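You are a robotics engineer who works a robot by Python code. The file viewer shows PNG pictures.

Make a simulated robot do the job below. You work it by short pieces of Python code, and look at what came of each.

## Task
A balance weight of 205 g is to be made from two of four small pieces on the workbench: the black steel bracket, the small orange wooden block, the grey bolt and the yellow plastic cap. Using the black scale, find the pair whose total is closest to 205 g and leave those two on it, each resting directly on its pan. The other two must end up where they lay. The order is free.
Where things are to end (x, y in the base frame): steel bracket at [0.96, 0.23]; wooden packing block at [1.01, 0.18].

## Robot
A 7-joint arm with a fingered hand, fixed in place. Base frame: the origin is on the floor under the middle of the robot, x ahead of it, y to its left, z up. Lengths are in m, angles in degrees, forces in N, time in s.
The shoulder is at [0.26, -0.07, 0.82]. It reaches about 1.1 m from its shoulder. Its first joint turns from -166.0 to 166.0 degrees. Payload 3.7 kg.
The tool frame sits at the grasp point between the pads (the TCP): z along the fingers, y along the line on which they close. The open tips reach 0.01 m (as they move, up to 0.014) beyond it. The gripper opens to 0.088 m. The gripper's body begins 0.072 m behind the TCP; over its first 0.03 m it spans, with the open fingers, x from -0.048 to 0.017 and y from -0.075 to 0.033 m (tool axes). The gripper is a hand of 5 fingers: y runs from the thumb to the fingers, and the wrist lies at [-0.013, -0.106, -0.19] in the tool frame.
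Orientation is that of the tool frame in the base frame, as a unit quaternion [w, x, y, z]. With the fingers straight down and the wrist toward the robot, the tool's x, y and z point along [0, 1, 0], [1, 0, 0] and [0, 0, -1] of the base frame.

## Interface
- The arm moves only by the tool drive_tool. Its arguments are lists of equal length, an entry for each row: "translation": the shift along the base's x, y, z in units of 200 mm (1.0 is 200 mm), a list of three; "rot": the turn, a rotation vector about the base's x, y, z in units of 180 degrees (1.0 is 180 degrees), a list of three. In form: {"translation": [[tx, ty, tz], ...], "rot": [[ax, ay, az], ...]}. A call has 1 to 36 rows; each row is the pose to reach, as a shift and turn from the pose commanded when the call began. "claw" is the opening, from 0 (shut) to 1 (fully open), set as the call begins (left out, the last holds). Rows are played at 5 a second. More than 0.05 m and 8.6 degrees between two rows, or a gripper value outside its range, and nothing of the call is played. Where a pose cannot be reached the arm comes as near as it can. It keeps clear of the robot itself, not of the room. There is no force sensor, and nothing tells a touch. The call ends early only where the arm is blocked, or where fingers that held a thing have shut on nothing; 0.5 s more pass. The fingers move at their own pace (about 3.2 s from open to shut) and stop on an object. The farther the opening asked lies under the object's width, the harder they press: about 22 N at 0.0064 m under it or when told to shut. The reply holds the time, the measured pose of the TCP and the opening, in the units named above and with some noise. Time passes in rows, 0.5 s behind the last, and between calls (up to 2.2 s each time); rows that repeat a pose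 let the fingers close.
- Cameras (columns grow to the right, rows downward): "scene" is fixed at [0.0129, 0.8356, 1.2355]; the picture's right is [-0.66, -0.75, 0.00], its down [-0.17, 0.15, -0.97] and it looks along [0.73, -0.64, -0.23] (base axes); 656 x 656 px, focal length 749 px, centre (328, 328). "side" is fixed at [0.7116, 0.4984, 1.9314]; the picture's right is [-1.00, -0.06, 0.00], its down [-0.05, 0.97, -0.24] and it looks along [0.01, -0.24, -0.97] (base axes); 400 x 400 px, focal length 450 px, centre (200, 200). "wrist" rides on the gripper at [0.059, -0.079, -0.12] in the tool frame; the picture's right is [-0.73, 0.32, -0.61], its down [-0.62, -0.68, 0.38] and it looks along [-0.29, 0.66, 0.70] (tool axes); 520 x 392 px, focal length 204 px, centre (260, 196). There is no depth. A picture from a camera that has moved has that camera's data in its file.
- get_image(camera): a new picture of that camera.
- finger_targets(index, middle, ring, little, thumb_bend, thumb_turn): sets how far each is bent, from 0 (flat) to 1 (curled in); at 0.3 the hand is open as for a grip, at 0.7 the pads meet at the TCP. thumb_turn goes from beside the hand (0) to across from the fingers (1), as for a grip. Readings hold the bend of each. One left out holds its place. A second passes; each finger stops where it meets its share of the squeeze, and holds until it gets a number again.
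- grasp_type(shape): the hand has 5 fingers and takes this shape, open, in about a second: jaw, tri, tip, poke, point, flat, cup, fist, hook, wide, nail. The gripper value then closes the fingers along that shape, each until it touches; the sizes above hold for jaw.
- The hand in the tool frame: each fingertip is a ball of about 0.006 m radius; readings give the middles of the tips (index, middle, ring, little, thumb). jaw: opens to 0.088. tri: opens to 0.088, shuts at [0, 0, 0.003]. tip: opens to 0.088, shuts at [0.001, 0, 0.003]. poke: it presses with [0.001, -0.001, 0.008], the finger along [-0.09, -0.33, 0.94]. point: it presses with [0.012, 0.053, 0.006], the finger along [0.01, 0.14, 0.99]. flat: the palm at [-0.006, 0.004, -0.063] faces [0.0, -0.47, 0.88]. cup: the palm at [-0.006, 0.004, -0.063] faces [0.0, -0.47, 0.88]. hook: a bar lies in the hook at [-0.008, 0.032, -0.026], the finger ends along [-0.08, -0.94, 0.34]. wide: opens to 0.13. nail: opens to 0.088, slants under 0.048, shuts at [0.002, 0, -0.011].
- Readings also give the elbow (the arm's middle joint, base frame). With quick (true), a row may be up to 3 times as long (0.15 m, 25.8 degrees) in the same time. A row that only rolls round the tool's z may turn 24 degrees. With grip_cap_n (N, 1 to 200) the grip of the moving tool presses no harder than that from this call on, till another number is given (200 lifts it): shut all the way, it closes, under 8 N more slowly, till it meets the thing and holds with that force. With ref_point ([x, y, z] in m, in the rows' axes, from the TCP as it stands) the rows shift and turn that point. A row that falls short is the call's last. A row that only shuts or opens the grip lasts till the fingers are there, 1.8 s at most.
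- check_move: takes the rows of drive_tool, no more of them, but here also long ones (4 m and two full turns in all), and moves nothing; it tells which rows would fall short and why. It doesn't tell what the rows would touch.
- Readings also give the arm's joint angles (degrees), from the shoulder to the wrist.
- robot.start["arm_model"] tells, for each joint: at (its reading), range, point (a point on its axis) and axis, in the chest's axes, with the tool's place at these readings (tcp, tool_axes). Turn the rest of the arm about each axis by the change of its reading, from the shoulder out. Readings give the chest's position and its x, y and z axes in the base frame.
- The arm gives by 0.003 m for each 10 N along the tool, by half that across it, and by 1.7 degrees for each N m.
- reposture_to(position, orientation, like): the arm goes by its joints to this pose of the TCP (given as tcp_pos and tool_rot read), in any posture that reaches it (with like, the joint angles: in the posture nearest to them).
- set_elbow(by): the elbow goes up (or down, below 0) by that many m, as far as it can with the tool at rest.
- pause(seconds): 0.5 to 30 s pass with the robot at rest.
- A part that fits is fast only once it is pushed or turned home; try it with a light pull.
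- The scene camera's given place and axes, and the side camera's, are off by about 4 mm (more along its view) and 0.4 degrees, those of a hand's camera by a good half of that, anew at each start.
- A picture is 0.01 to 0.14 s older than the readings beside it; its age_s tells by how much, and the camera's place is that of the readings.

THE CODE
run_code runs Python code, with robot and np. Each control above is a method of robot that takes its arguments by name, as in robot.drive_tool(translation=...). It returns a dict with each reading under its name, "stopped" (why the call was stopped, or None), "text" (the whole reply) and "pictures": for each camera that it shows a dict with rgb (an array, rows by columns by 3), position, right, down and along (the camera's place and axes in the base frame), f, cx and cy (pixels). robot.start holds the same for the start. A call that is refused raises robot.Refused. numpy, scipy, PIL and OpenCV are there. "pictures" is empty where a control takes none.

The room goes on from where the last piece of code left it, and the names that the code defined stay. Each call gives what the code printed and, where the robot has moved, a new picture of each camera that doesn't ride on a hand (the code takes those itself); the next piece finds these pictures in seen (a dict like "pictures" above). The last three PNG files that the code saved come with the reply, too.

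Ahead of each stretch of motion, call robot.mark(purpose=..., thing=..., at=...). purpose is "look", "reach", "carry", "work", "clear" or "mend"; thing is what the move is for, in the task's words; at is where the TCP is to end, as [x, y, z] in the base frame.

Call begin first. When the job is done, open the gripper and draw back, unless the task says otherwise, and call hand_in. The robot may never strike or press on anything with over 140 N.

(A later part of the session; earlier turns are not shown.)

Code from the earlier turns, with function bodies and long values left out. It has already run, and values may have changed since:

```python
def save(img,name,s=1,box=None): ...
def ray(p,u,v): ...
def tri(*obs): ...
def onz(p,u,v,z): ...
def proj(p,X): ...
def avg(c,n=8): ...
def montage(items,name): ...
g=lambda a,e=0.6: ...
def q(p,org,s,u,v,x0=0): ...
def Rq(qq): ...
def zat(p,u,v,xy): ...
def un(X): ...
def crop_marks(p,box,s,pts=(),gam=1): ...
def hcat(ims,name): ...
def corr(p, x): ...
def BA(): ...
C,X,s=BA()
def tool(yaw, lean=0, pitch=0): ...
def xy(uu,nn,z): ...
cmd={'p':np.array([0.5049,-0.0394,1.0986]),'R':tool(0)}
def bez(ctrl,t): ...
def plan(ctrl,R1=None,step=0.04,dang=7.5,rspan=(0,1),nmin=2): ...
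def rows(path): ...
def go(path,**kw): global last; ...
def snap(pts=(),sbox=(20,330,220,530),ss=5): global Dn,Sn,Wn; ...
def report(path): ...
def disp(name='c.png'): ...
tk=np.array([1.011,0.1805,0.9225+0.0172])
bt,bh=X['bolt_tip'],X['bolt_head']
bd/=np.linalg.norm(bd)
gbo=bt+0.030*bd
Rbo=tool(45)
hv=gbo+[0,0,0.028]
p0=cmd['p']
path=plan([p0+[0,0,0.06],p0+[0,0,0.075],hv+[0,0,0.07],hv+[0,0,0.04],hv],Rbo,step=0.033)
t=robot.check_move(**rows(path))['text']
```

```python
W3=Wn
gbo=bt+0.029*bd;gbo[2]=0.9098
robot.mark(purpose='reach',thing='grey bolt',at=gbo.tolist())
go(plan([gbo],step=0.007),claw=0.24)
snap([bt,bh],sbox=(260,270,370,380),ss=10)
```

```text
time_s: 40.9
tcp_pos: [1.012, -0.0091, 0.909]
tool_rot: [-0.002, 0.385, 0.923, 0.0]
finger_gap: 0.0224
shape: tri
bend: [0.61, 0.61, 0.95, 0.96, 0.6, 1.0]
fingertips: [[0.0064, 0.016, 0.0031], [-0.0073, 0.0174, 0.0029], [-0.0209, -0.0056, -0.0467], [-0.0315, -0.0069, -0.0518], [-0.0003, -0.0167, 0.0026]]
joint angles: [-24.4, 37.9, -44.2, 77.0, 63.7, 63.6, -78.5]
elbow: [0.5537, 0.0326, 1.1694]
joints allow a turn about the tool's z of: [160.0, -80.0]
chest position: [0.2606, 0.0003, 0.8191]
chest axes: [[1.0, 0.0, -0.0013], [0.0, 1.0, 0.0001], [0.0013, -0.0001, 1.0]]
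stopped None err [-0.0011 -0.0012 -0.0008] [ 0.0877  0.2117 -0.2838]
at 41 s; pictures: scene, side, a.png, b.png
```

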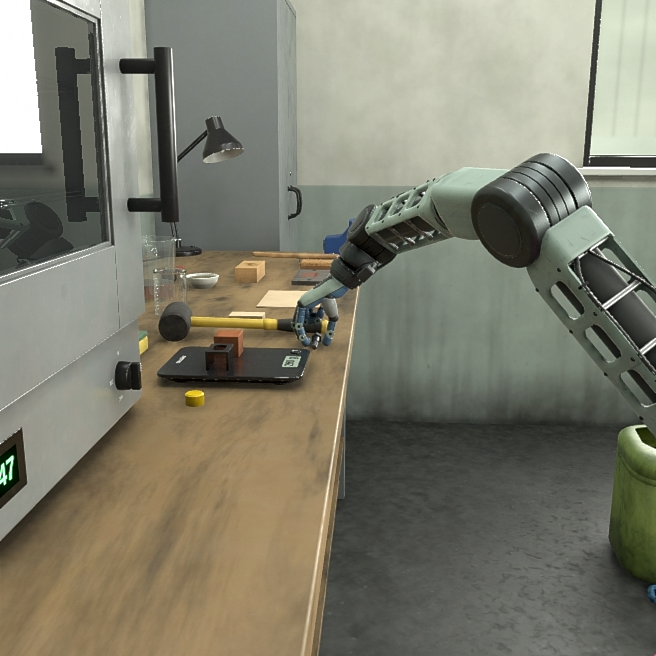

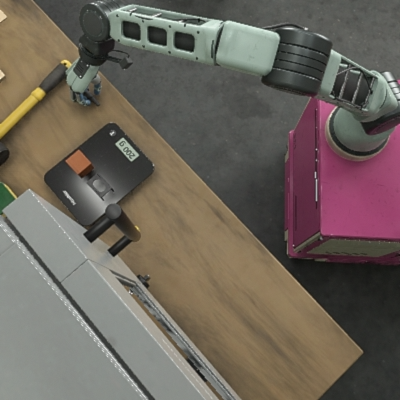

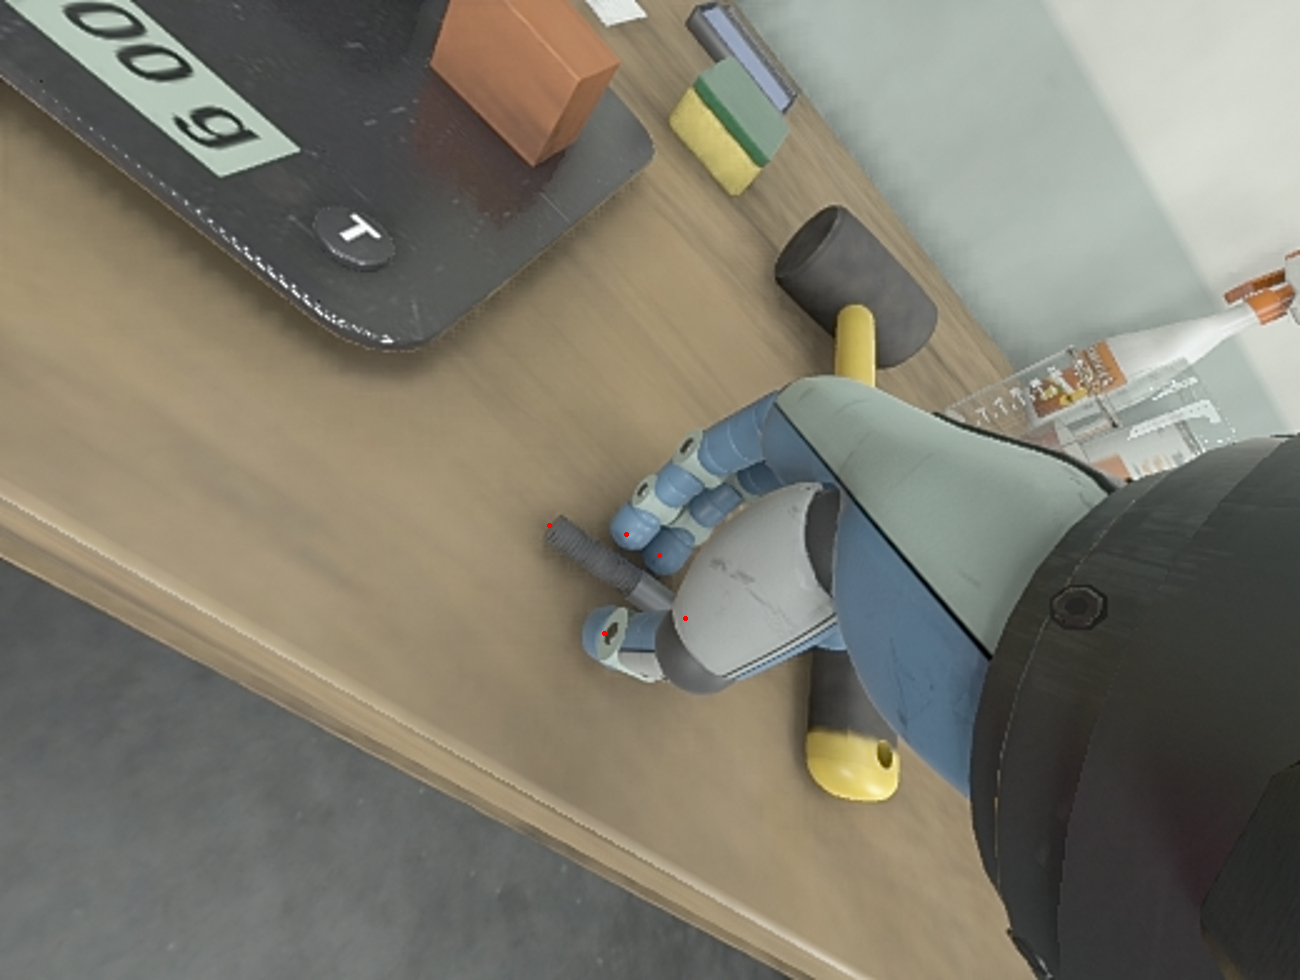

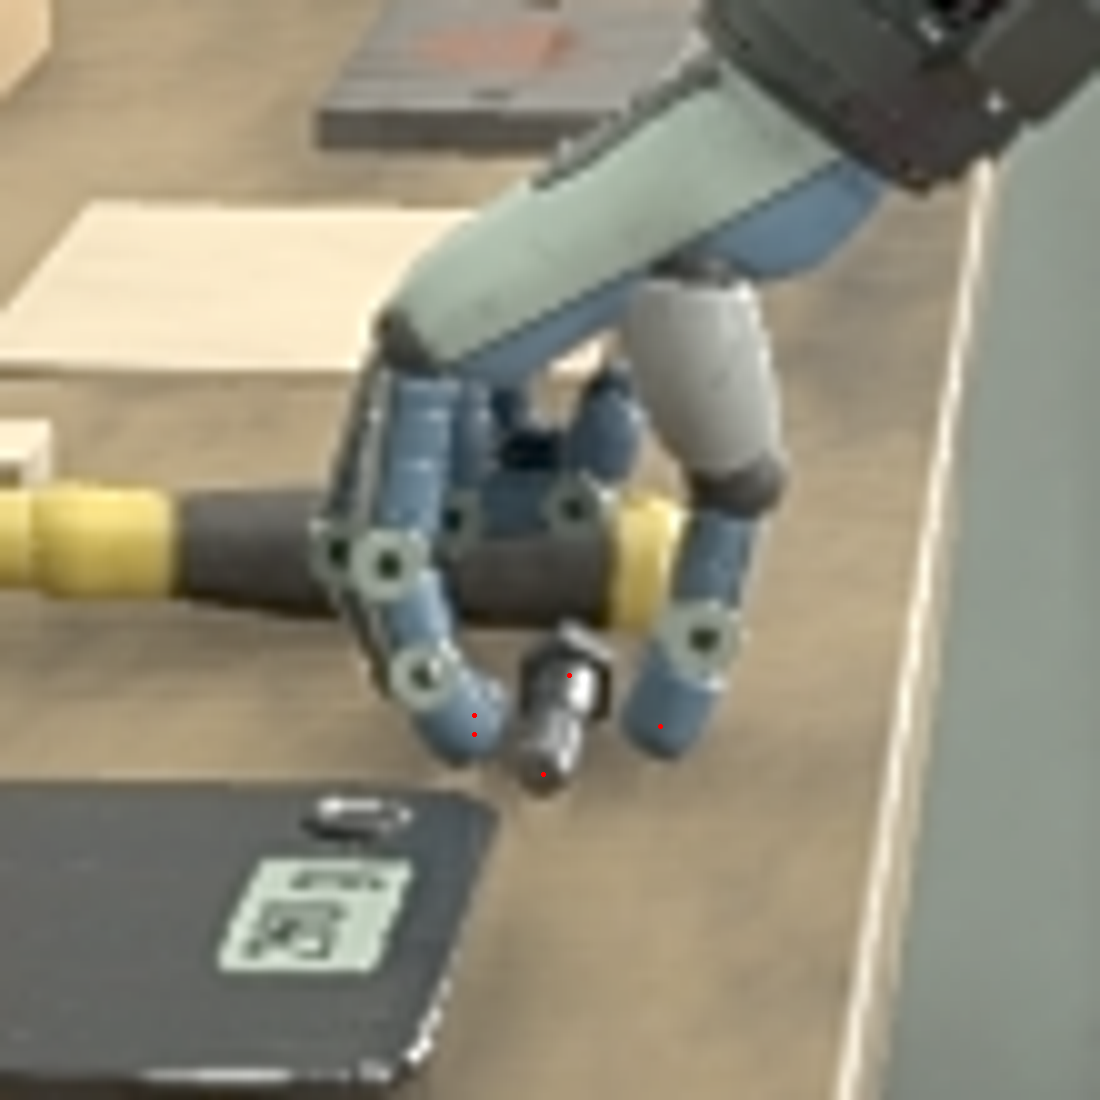

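```python
go([(cmd['p'],cmd['R'])],claw=0.02,grip_cap_n=3.5)
snap([bt,bh],sbox=(260,270,370,380),ss=10)
```

```text
time_s: 42.2
tcp_pos: [1.0119, -0.009, 0.9092]
tool_rot: [-0.003, 0.385, 0.923, -0.001]
finger_gap: 0.0069
shape: tri
bend: [0.68, 0.68, 0.97, 0.98, 0.66, 1.0]
fingertips: [[0.0076, 0.0083, 0.0024], [-0.0073, 0.008, 0.0032], [-0.0212, -0.006, -0.049], [-0.0318, -0.0064, -0.0533], [0.0001, -0.0108, 0.002]]
joint angles: [-24.4, 37.9, -44.2, 77.0, 63.6, 63.6, -78.5]
elbow: [0.5523, 0.0308, 1.172]
joints allow a turn about the tool's z of: [160.0, -80.0]
chest position: [0.2606, 0.0003, 0.8191]
chest axes: [[1.0, 0.0, -0.0013], [0.0, 1.0, 0.0001], [0.0013, -0.0001, 1.0]]
stopped None err [-0.0012 -0.0011 -0.0006] [ 0.0257  0.3614 -0.2838]
at 42 s; pictures: scene, side, a.png, b.png
```

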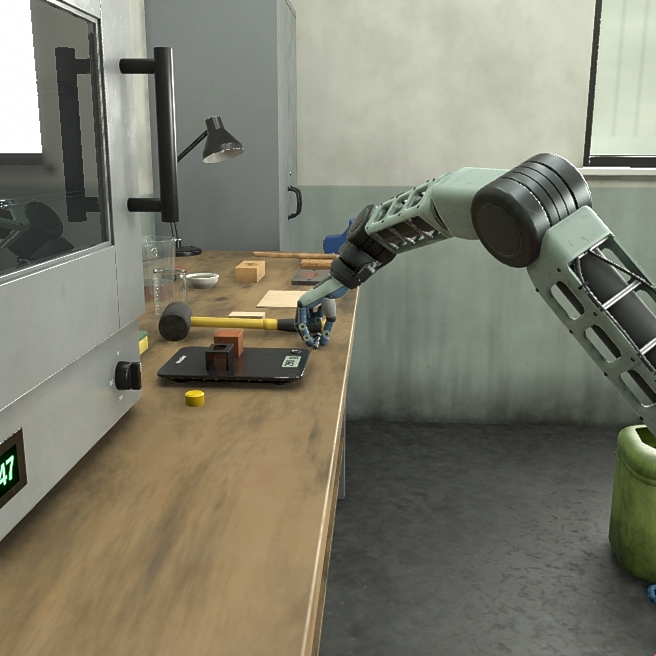

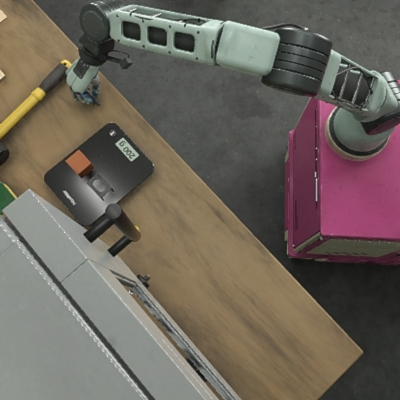

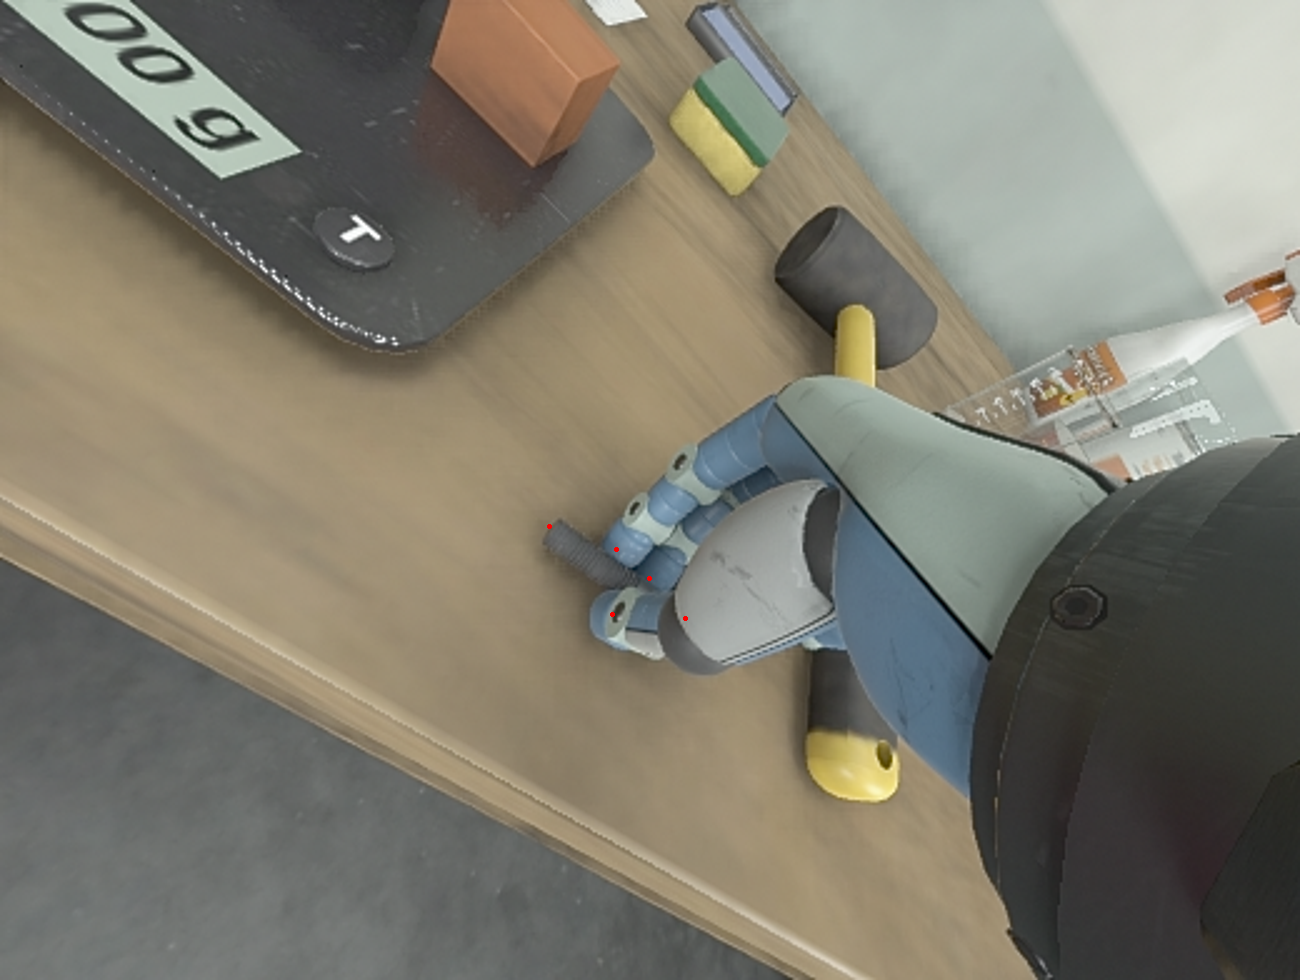

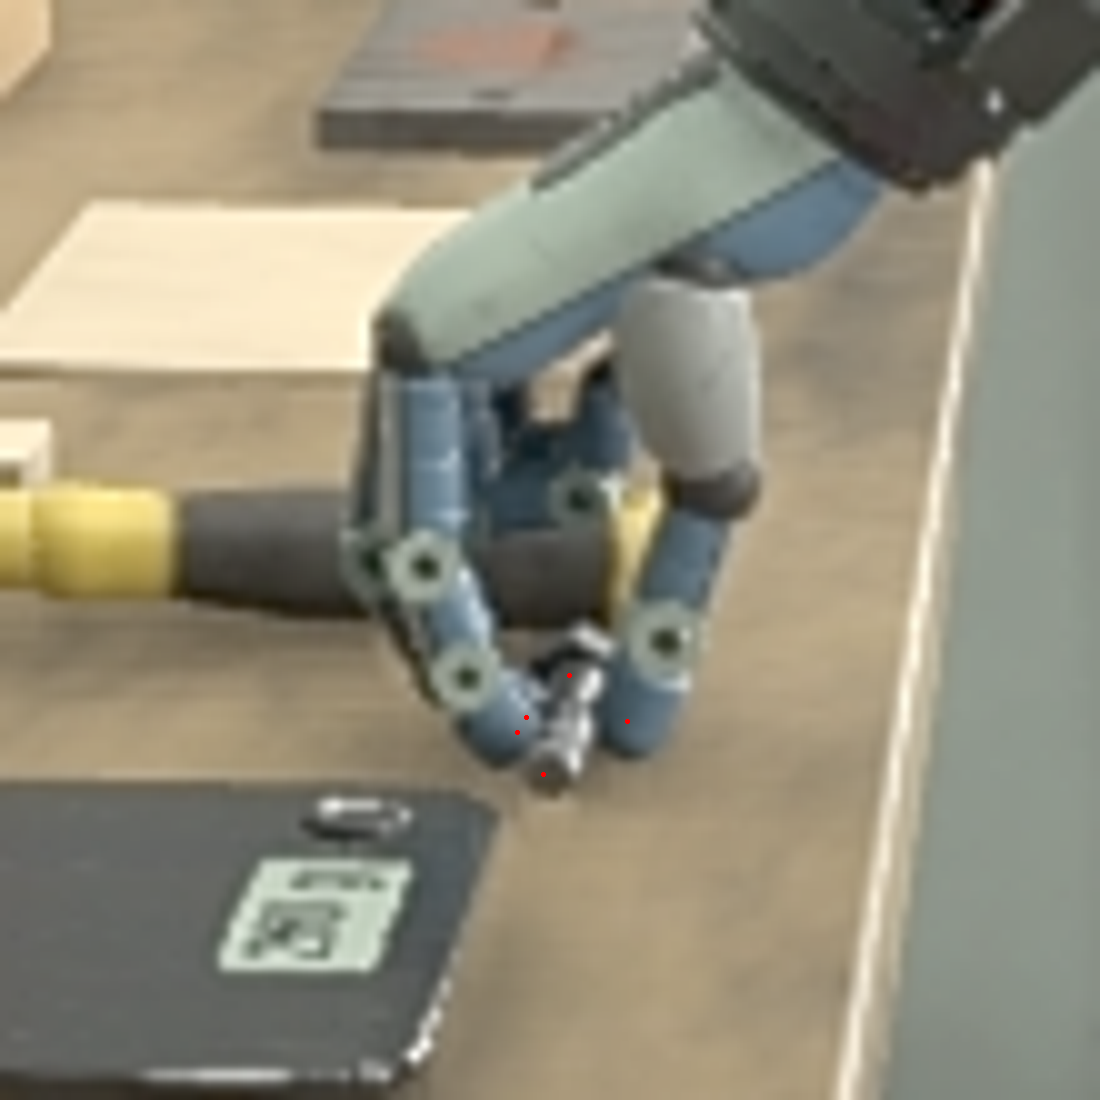

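```python
wb=xy(0.505,0.128,0.9275)
robot.mark(purpose='carry',thing='grey bolt',at=wb.tolist())
go([(gbo+[0,0,h],Rbo) for h in (0.005,0.013,0.021)])
if last['finger_gap']>0.005:
    p0=cmd['p']
    path=plan([p0+[0,0,0.035],(p0+wb)/2+[0,0,0.035],wb+[0,0,0.045],wb+[0,0,0.011]],step=0.028)+[(wb+[0,0,h],Rbo) for h in (0.005,0.0015,0)]
    report(path)
    go(path)
snap(sbox=(190,290,330,400),ss=9);disp()
```

```text
time_s: 43.2
tcp_pos: [1.0104, -0.0091, 0.9314]
tool_rot: [-0.002, 0.385, 0.923, 0.0]
finger_gap: 0.0068
shape: tri
bend: [0.68, 0.69, 0.99, 1.0, 0.66, 1.0]
fingertips: [[0.0076, 0.0083, 0.0024], [-0.0073, 0.008, 0.0032], [-0.0208, -0.0049, -0.0512], [-0.0303, -0.0077, -0.0562], [0.0004, -0.0109, 0.0034]]
joint angles: [-24.3, 37.1, -44.5, 75.3, 62.3, 65.1, -76.5]
elbow: [0.5533, 0.0285, 1.1743]
joints allow a turn about the tool's z of: [160.0, -70.0]
chest position: [0.2606, 0.0003, 0.8191]
chest axes: [[1.0, 0.0, -0.0013], [0.0, 1.0, 0.0001], [0.0013, -0.0001, 1.0]]
stopped None err [-0.0027 -0.0012  0.0006] [ 0.0877  0.2117 -0.2838]
[0.3176 0.0665 0.9404] maxn 0.110 minz 0.929 wrist [ 0.3044 -0.0395  1.1304] to handle 0.476 cam [ 0.3764 -0.0127  1.0604]
[0.3302 0.0706 0.9496] maxn 0.115 minz 0.939 wrist [ 0.3169 -0.0354  1.1396] to handle 0.463 cam [ 0.389  -0.0086  1.0696]
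[0.349  0.0768 0.9558] maxn 0.121 minz 0.945 wrist [ 0.3358 -0.0292  1.1458] to handle 0.444 cam [ 0.4078 -0.0024  1.0758]
[0.3716 0.0842 0.9599] maxn 0.128 minz 0.949 wrist [ 0.3583 -0.0218  1.1499] to handle 0.421 cam [0.4304 0.005  1.0799]
[0.3962 0.0923 0.9623] maxn 0.136 minz 0.951 wrist [ 0.3829 -0.0137  1.1523] to handle 0.396 cam [0.455  0.0131 1.0823]
[0.4215 0.1006 0.9632] maxn 0.145 minz 0.952 wrist [ 0.4082 -0.0054  1.1532] to handle 0.370 cam [0.4803 0.0214 1.0832]
[0.4462 0.1087 0.9628] maxn 0.153 minz 0.952 wrist [0.4329 0.0027 1.1528] to handle 0.345 cam [0.505  0.0295 1.0828]
[0.4689 0.1162 0.9606] maxn 0.160 minz 0.950 wrist [0.4557 0.0102 1.1506] to handle 0.323 cam [0.5277 0.037  1.0806]
[0.4882 0.1225 0.956 ] maxn 0.167 minz 0.945 wrist [0.4749 0.0165 1.146 ] to handle 0.304 cam [0.547  0.0433 1.076 ]
[0.5014 0.1268 0.948 ] maxn 0.171 minz 0.937 wrist [0.4882 0.0209 1.138 ] to handle 0.291 cam [0.5602 0.0477 1.068 ]
[0.505  0.128  0.9385] maxn 0.172 minz 0.927 wrist [0.4917 0.022  1.1285] to handle 0.289 cam [0.5638 0.0489 1.0585]
[0.505  0.128  0.9325] maxn 0.172 minz 0.921 wrist [0.4917 0.022  1.1225] to handle 0.289 cam [0.5638 0.0489 1.0525]
[0.505 0.128 0.929] maxn 0.172 minz 0.918 wrist [0.4917 0.022  1.119 ] to handle 0.290 cam [0.5638 0.0489 1.049 ]
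[0.505  0.128  0.9275] maxn 0.172 minz 0.916 wrist [0.4917 0.022  1.1175] to handle 0.290 cam [0.5638 0.0489 1.0475]
time_s: 46.2
tcp_pos: [0.9216, 0.1713, 0.9278]
tool_rot: [-0.003, 0.385, 0.923, -0.001]
finger_gap: 0.0058
shape: tri
bend: [0.67, 0.69, 0.99, 1.0, 0.66, 1.0]
fingertips: [[0.0071, 0.0077, 0.0039], [-0.0073, 0.008, 0.0032], [-0.0208, -0.0046, -0.0514], [-0.0307, -0.0065, -0.0577], [0.0004, -0.0109, 0.0034]]
joint angles: [-47.4, 28.7, -46.8, 89.4, 56.9, 50.5, -65.5]
elbow: [0.4512, 0.0906, 1.2123]
joints allow a turn about the tool's z of: [160.0, -110.0]
chest position: [0.2604, 0.0006, 0.8192]
chest axes: [[1.0, 0.0001, -0.0011], [-0.0001, 1.0, -0.0002], [0.0011, 0.0002, 1.0]]
stopped None err [-0.0014 -0.0001  0.0003] [ 0.0257  0.3614 -0.2838]
at 46 s; pictures: scene, side, a.png, b.png, c.png
```

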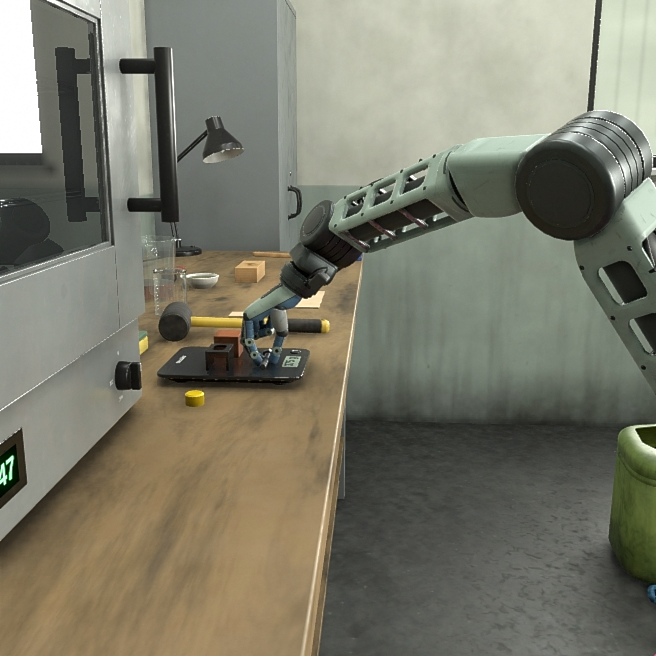

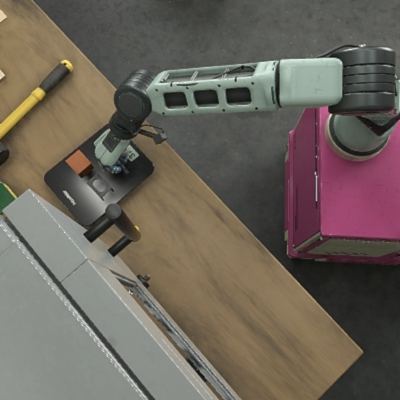

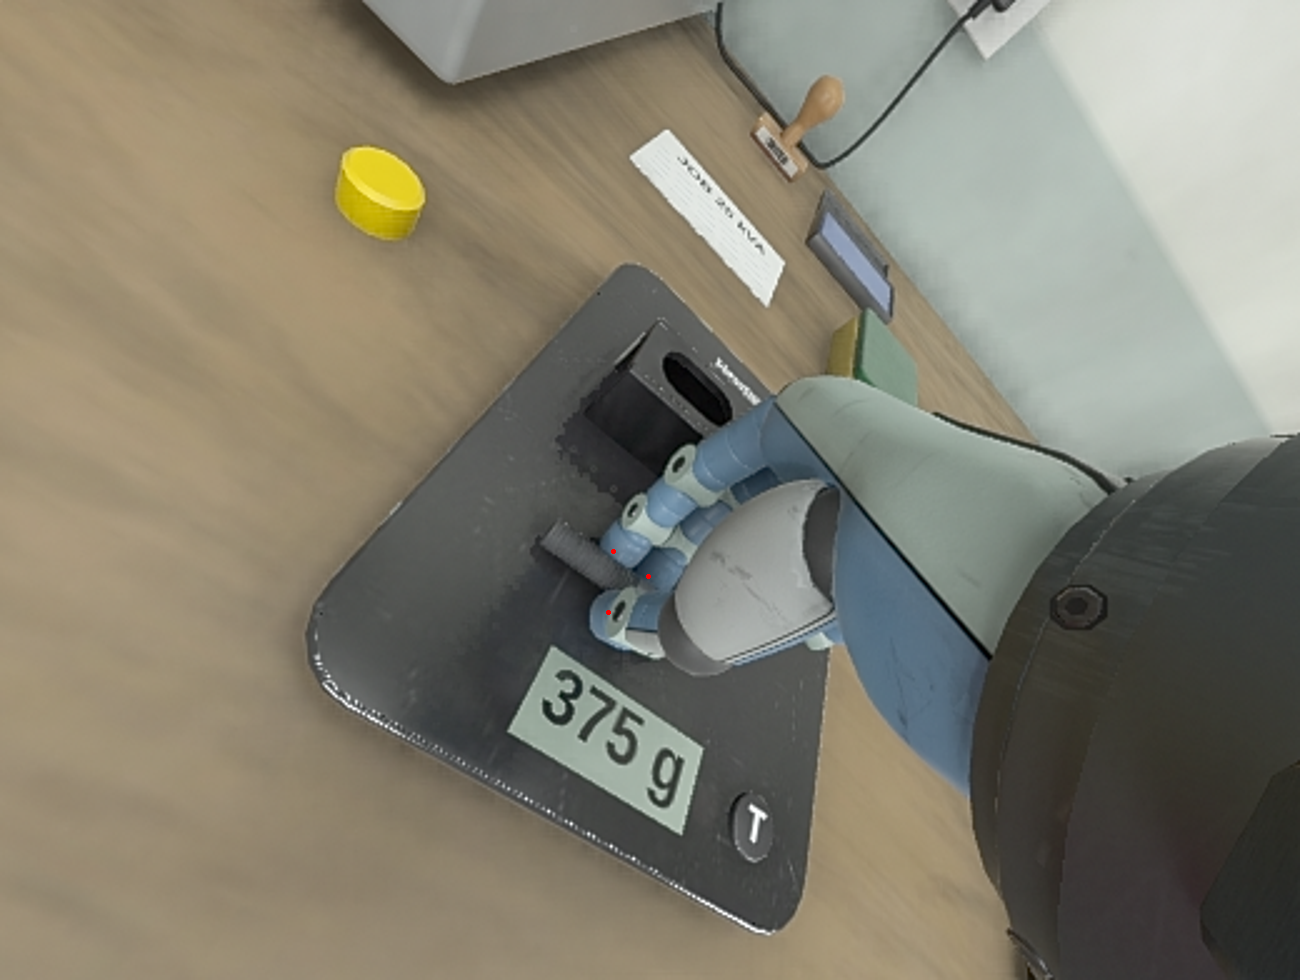

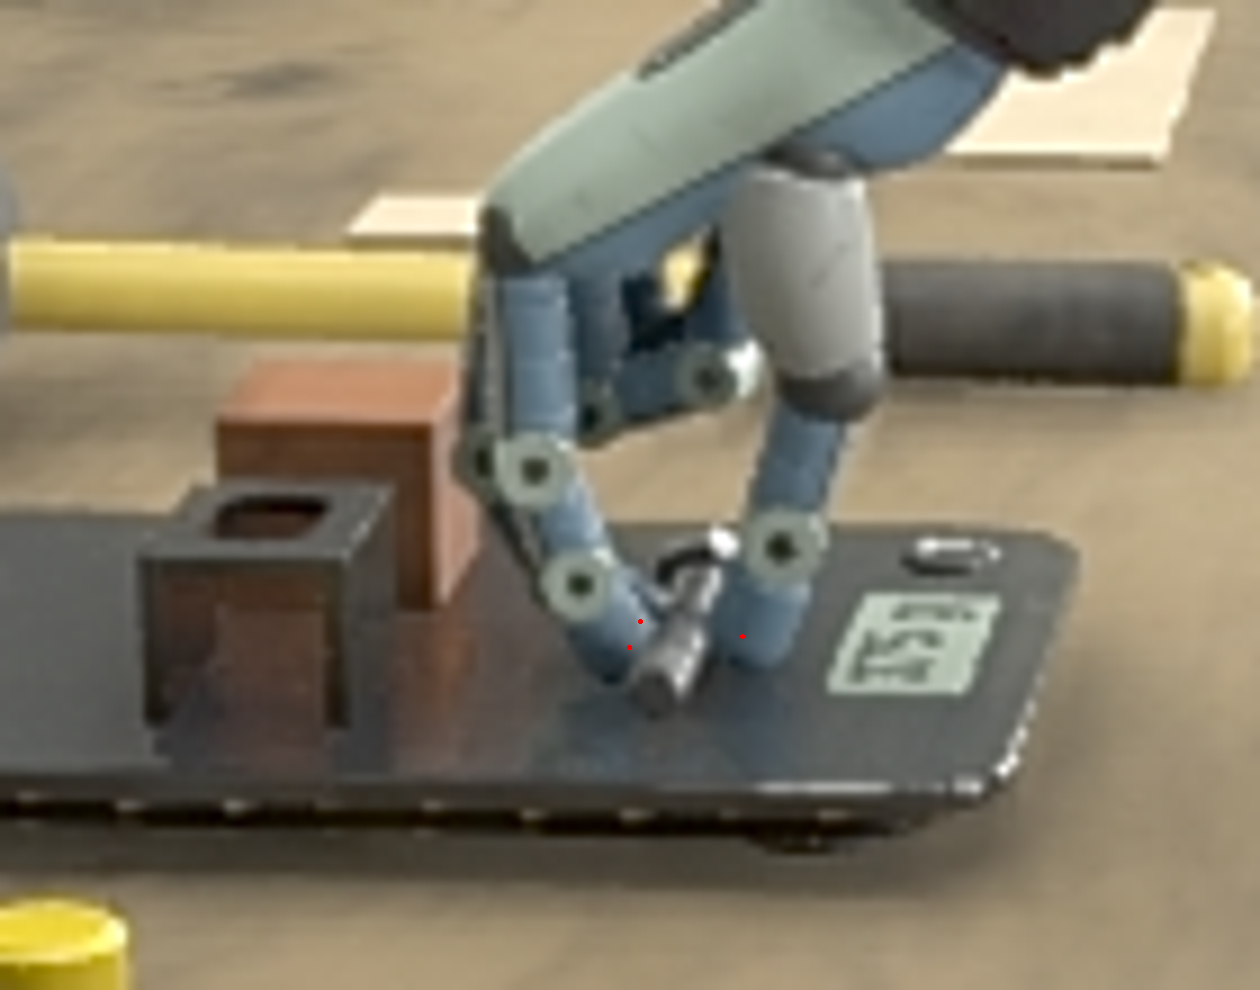

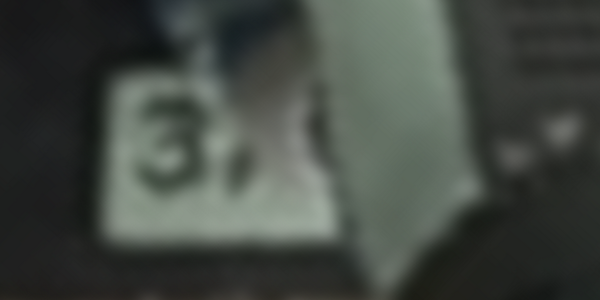

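```python
robot.mark(purpose='clear',thing='grey bolt',at=(wb+[0,0,.003]).tolist())
go([(wb+[0,0,h],Rbo) for h in (0.0003,0.001,0.002,0.003)],claw=0.22)
snap(sbox=(190,290,330,400),ss=9)
```

```text
time_s: 48.2
tcp_pos: [0.9223, 0.1712, 0.9293]
tool_rot: [-0.003, 0.385, 0.923, -0.001]
finger_gap: 0.0201
shape: tri
bend: [0.61, 0.62, 0.95, 0.97, 0.61, 1.0]
fingertips: [[0.0071, 0.0162, 0.0029], [-0.0064, 0.0151, 0.0033], [-0.0215, -0.0056, -0.0468], [-0.0304, -0.0054, -0.0523], [0.0003, -0.0171, 0.0036]]
joint angles: [-47.4, 28.6, -46.8, 89.3, 56.7, 50.6, -65.3]
elbow: [0.4516, 0.0889, 1.2174]
joints allow a turn about the tool's z of: [160.0, -110.0]
chest position: [0.2605, 0.0006, 0.8191]
chest axes: [[1.0, 0.0, -0.0012], [0.0, 1.0, -0.0002], [0.0012, 0.0002, 1.0]]
stopped None err [-0.0007 -0.0002 -0.0012] [ 0.0257  0.3614 -0.2838]
at 48 s; pictures: scene, side, a.png, b.png
```

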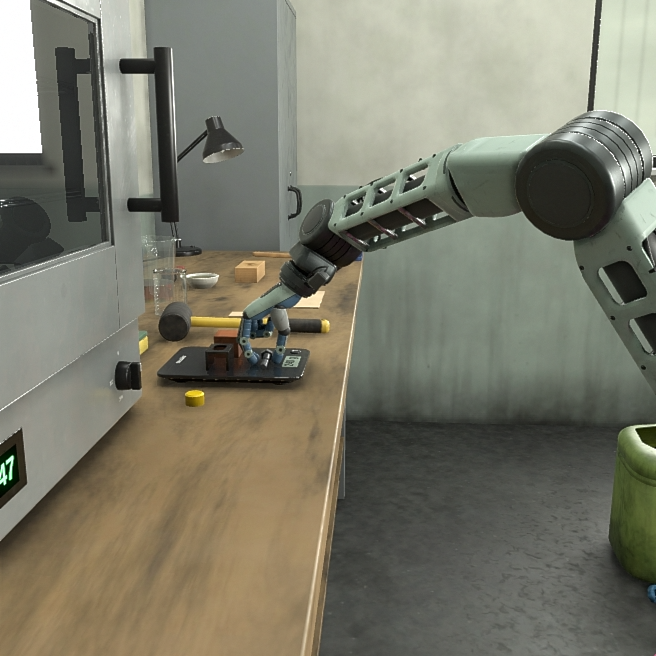

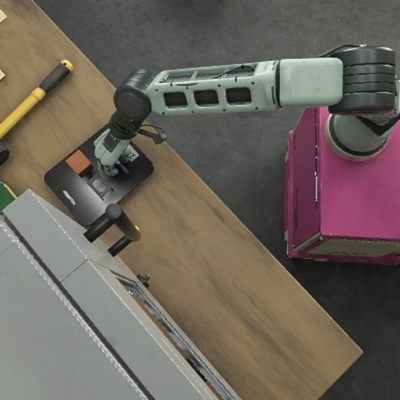

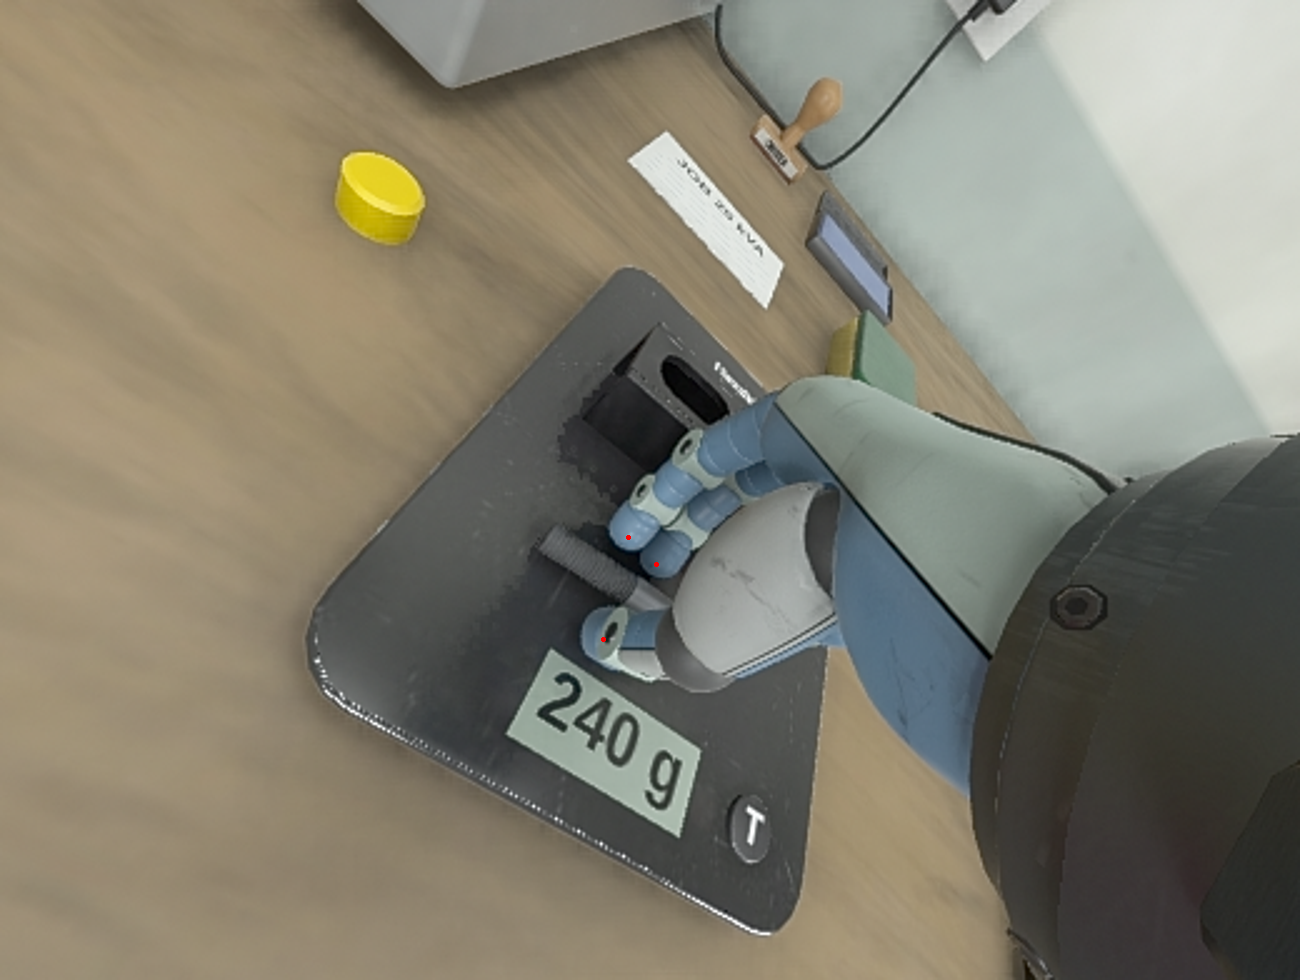

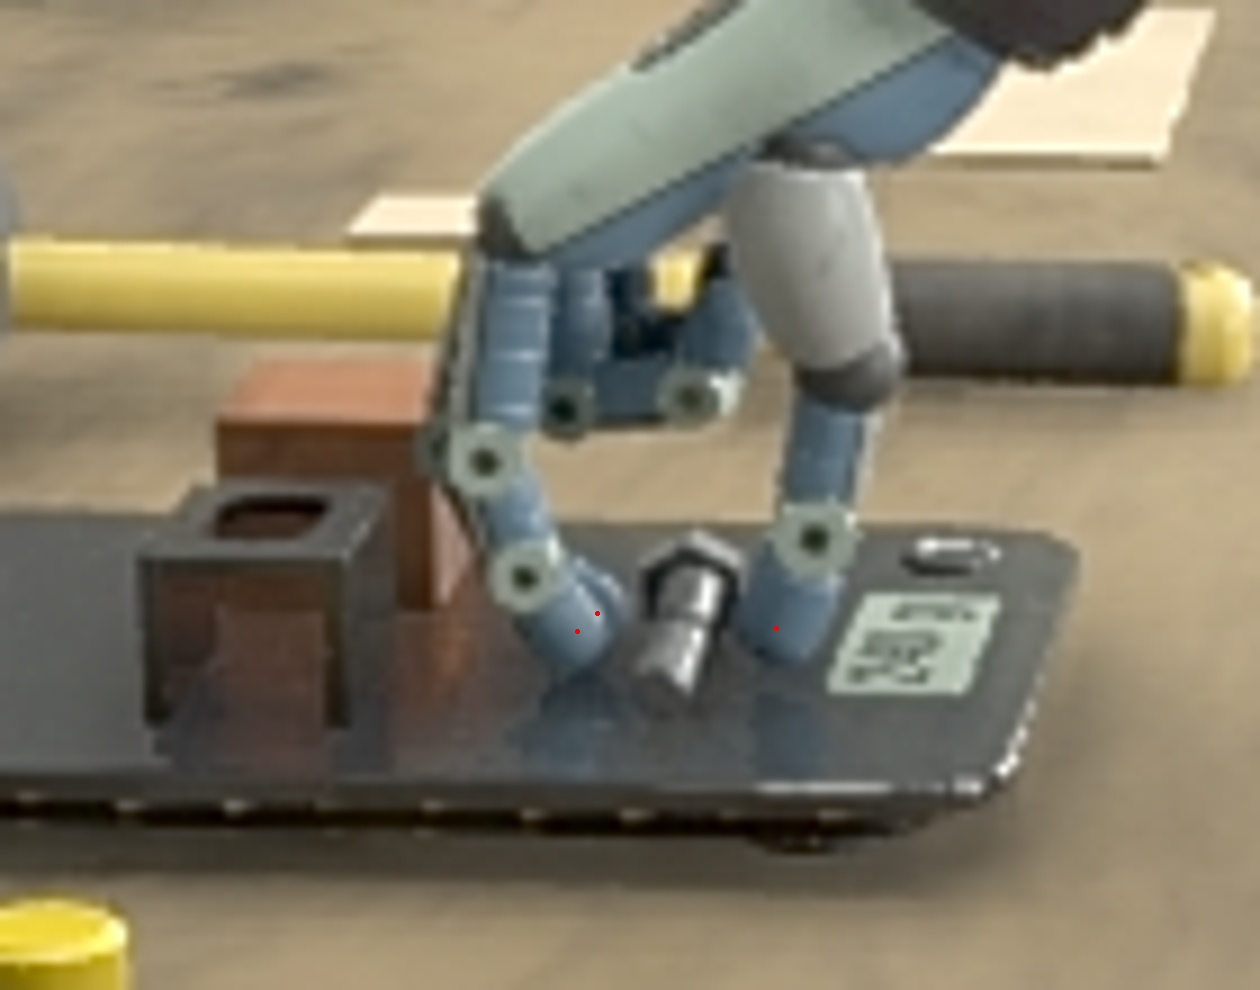

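```python
W4=Wn
robot.mark(purpose='reach',thing='grey bolt',at=wb.tolist())
go([(wb+[0,0,0.0002],Rbo)]*3,claw=0.02,grip_cap_n=3.5)
snap(sbox=(190,290,330,400),ss=9)
```

```text
time_s: 49.2
tcp_pos: [0.9225, 0.1727, 0.9276]
tool_rot: [-0.003, 0.385, 0.923, -0.001]
finger_gap: 0.0068
shape: tri
bend: [0.68, 0.68, 0.96, 0.97, 0.66, 1.0]
fingertips: [[0.0073, 0.0086, 0.003], [-0.0078, 0.009, 0.003], [-0.0213, -0.0058, -0.0481], [-0.0297, -0.0072, -0.0528], [0.0002, -0.0099, 0.0031]]
joint angles: [-47.4, 28.7, -46.7, 89.4, 56.8, 50.5, -65.4]
elbow: [0.4491, 0.0922, 1.2148]
joints allow a turn about the tool's z of: [160.0, -110.0]
chest position: [0.2604, 0.0005, 0.8192]
chest axes: [[1.0, 0.0, -0.0011], [0.0, 1.0, -0.0002], [0.0011, 0.0002, 1.0]]
stopped None err [-0.0005  0.0013 -0.0001] [ 0.0257  0.3614 -0.2838]
at 49 s; pictures: scene, side, a.png, b.png
```

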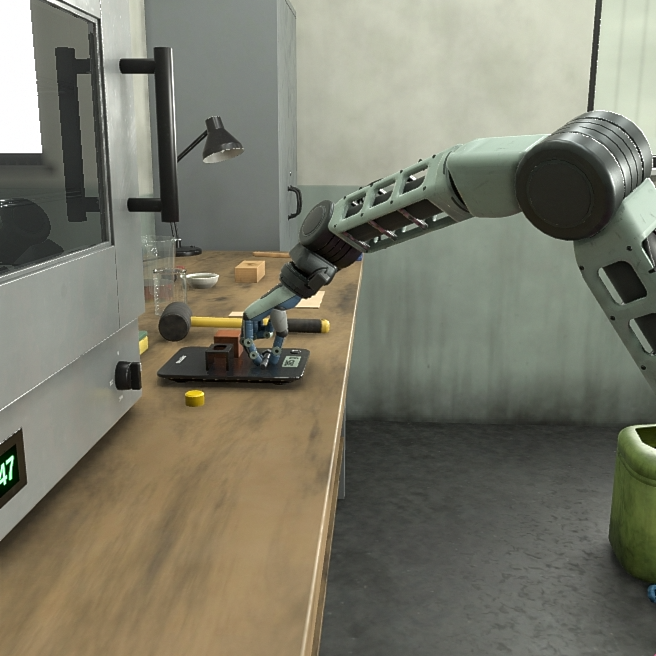

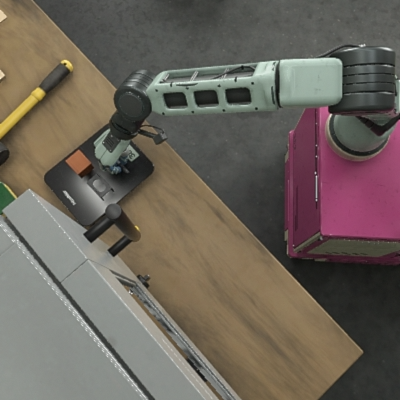

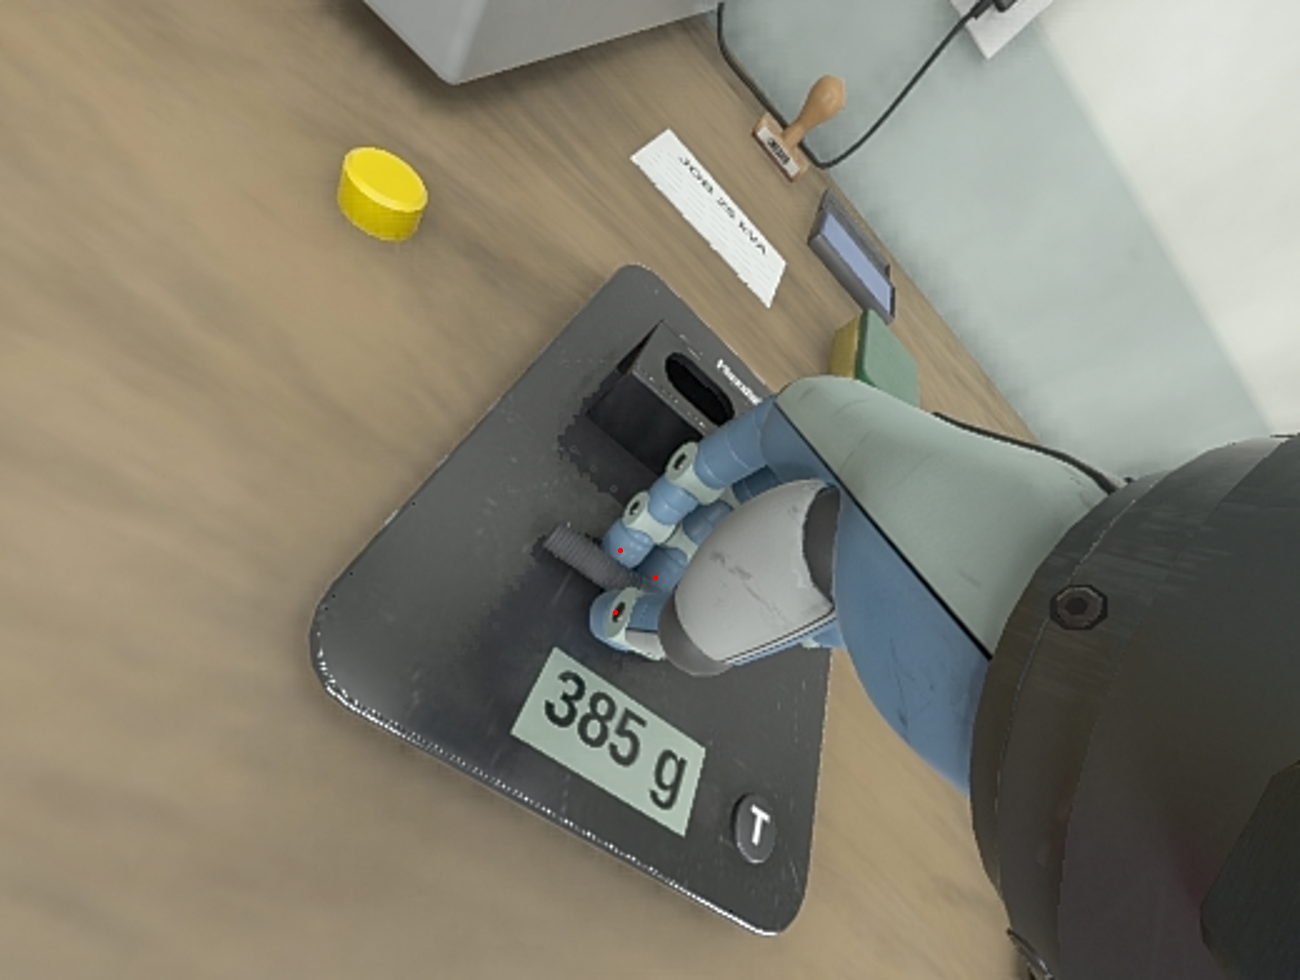

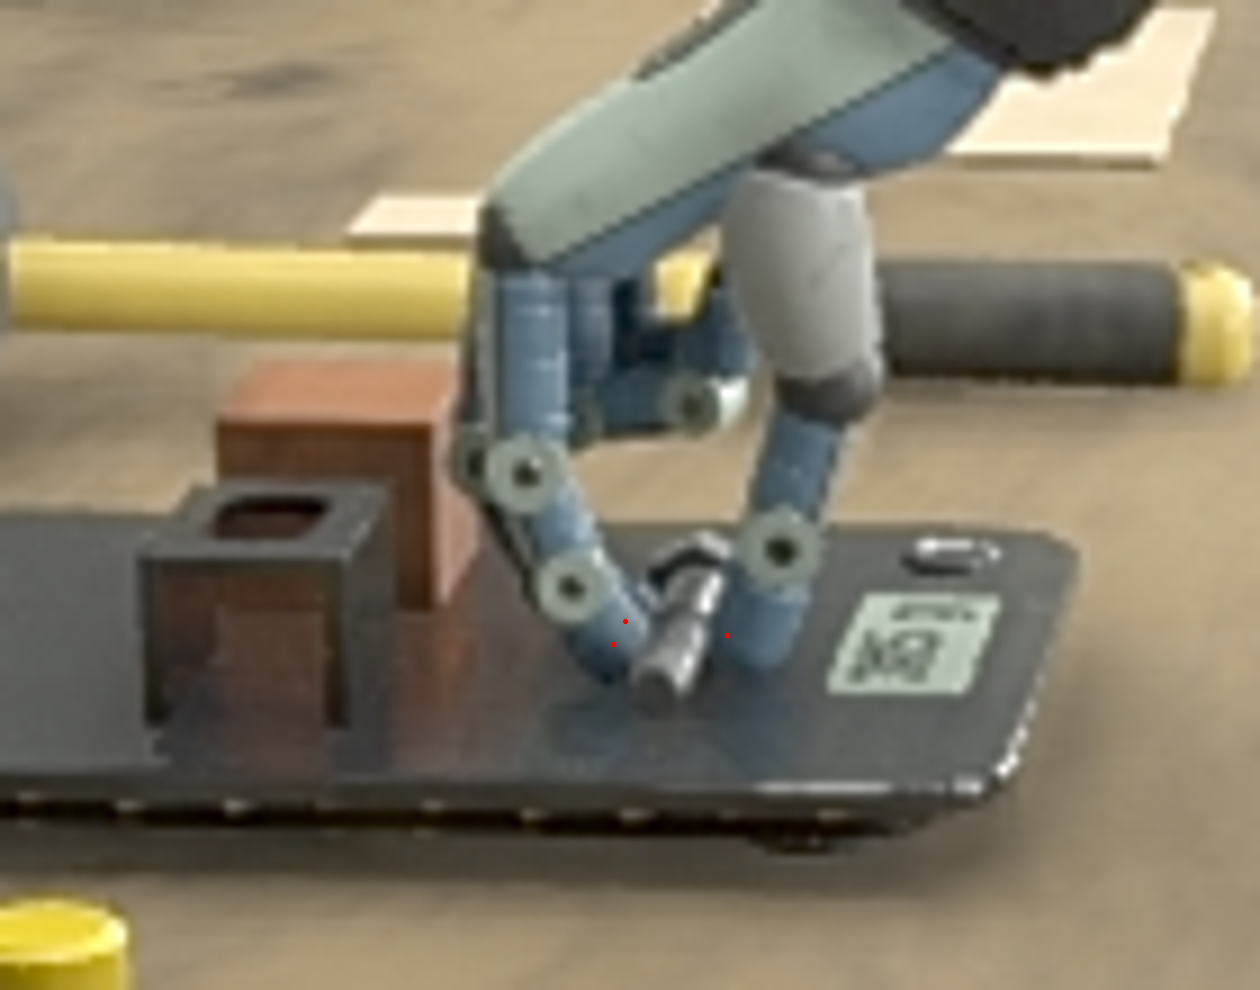

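```python
hb=gbo+[0.0006,0.0006,0.0012]
robot.mark(purpose='carry',thing='grey bolt',at=hb.tolist())
go([(wb+[0,0,h],Rbo) for h in (0.005,0.013)])
snap(sbox=(190,290,330,400),ss=9)
```

```text
time_s: 50.1
tcp_pos: [0.9235, 0.1729, 0.9407]
tool_rot: [-0.003, 0.385, 0.923, -0.001]
finger_gap: 0.0058
shape: tri
bend: [0.68, 0.68, 0.99, 1.0, 0.66, 1.0]
fingertips: [[0.007, 0.007, 0.0031], [-0.0073, 0.0082, 0.0047], [-0.0208, -0.0052, -0.0511], [-0.0311, -0.0063, -0.0559], [-0.0003, -0.0109, 0.002]]
joint angles: [-47.4, 28.3, -47.0, 88.1, 55.7, 51.5, -64.0]
elbow: [0.4506, 0.0925, 1.2143]
joints allow a turn about the tool's z of: [160.0, -100.0]
chest position: [0.2605, 0.0006, 0.8191]
chest axes: [[1.0, 0.0, -0.0012], [0.0, 1.0, -0.0002], [0.0012, 0.0002, 1.0]]
stopped None err [0.0005 0.0015 0.0002] [ 0.0257  0.3614 -0.2838]
at 50 s; pictures: scene, side, a.png, b.png
```

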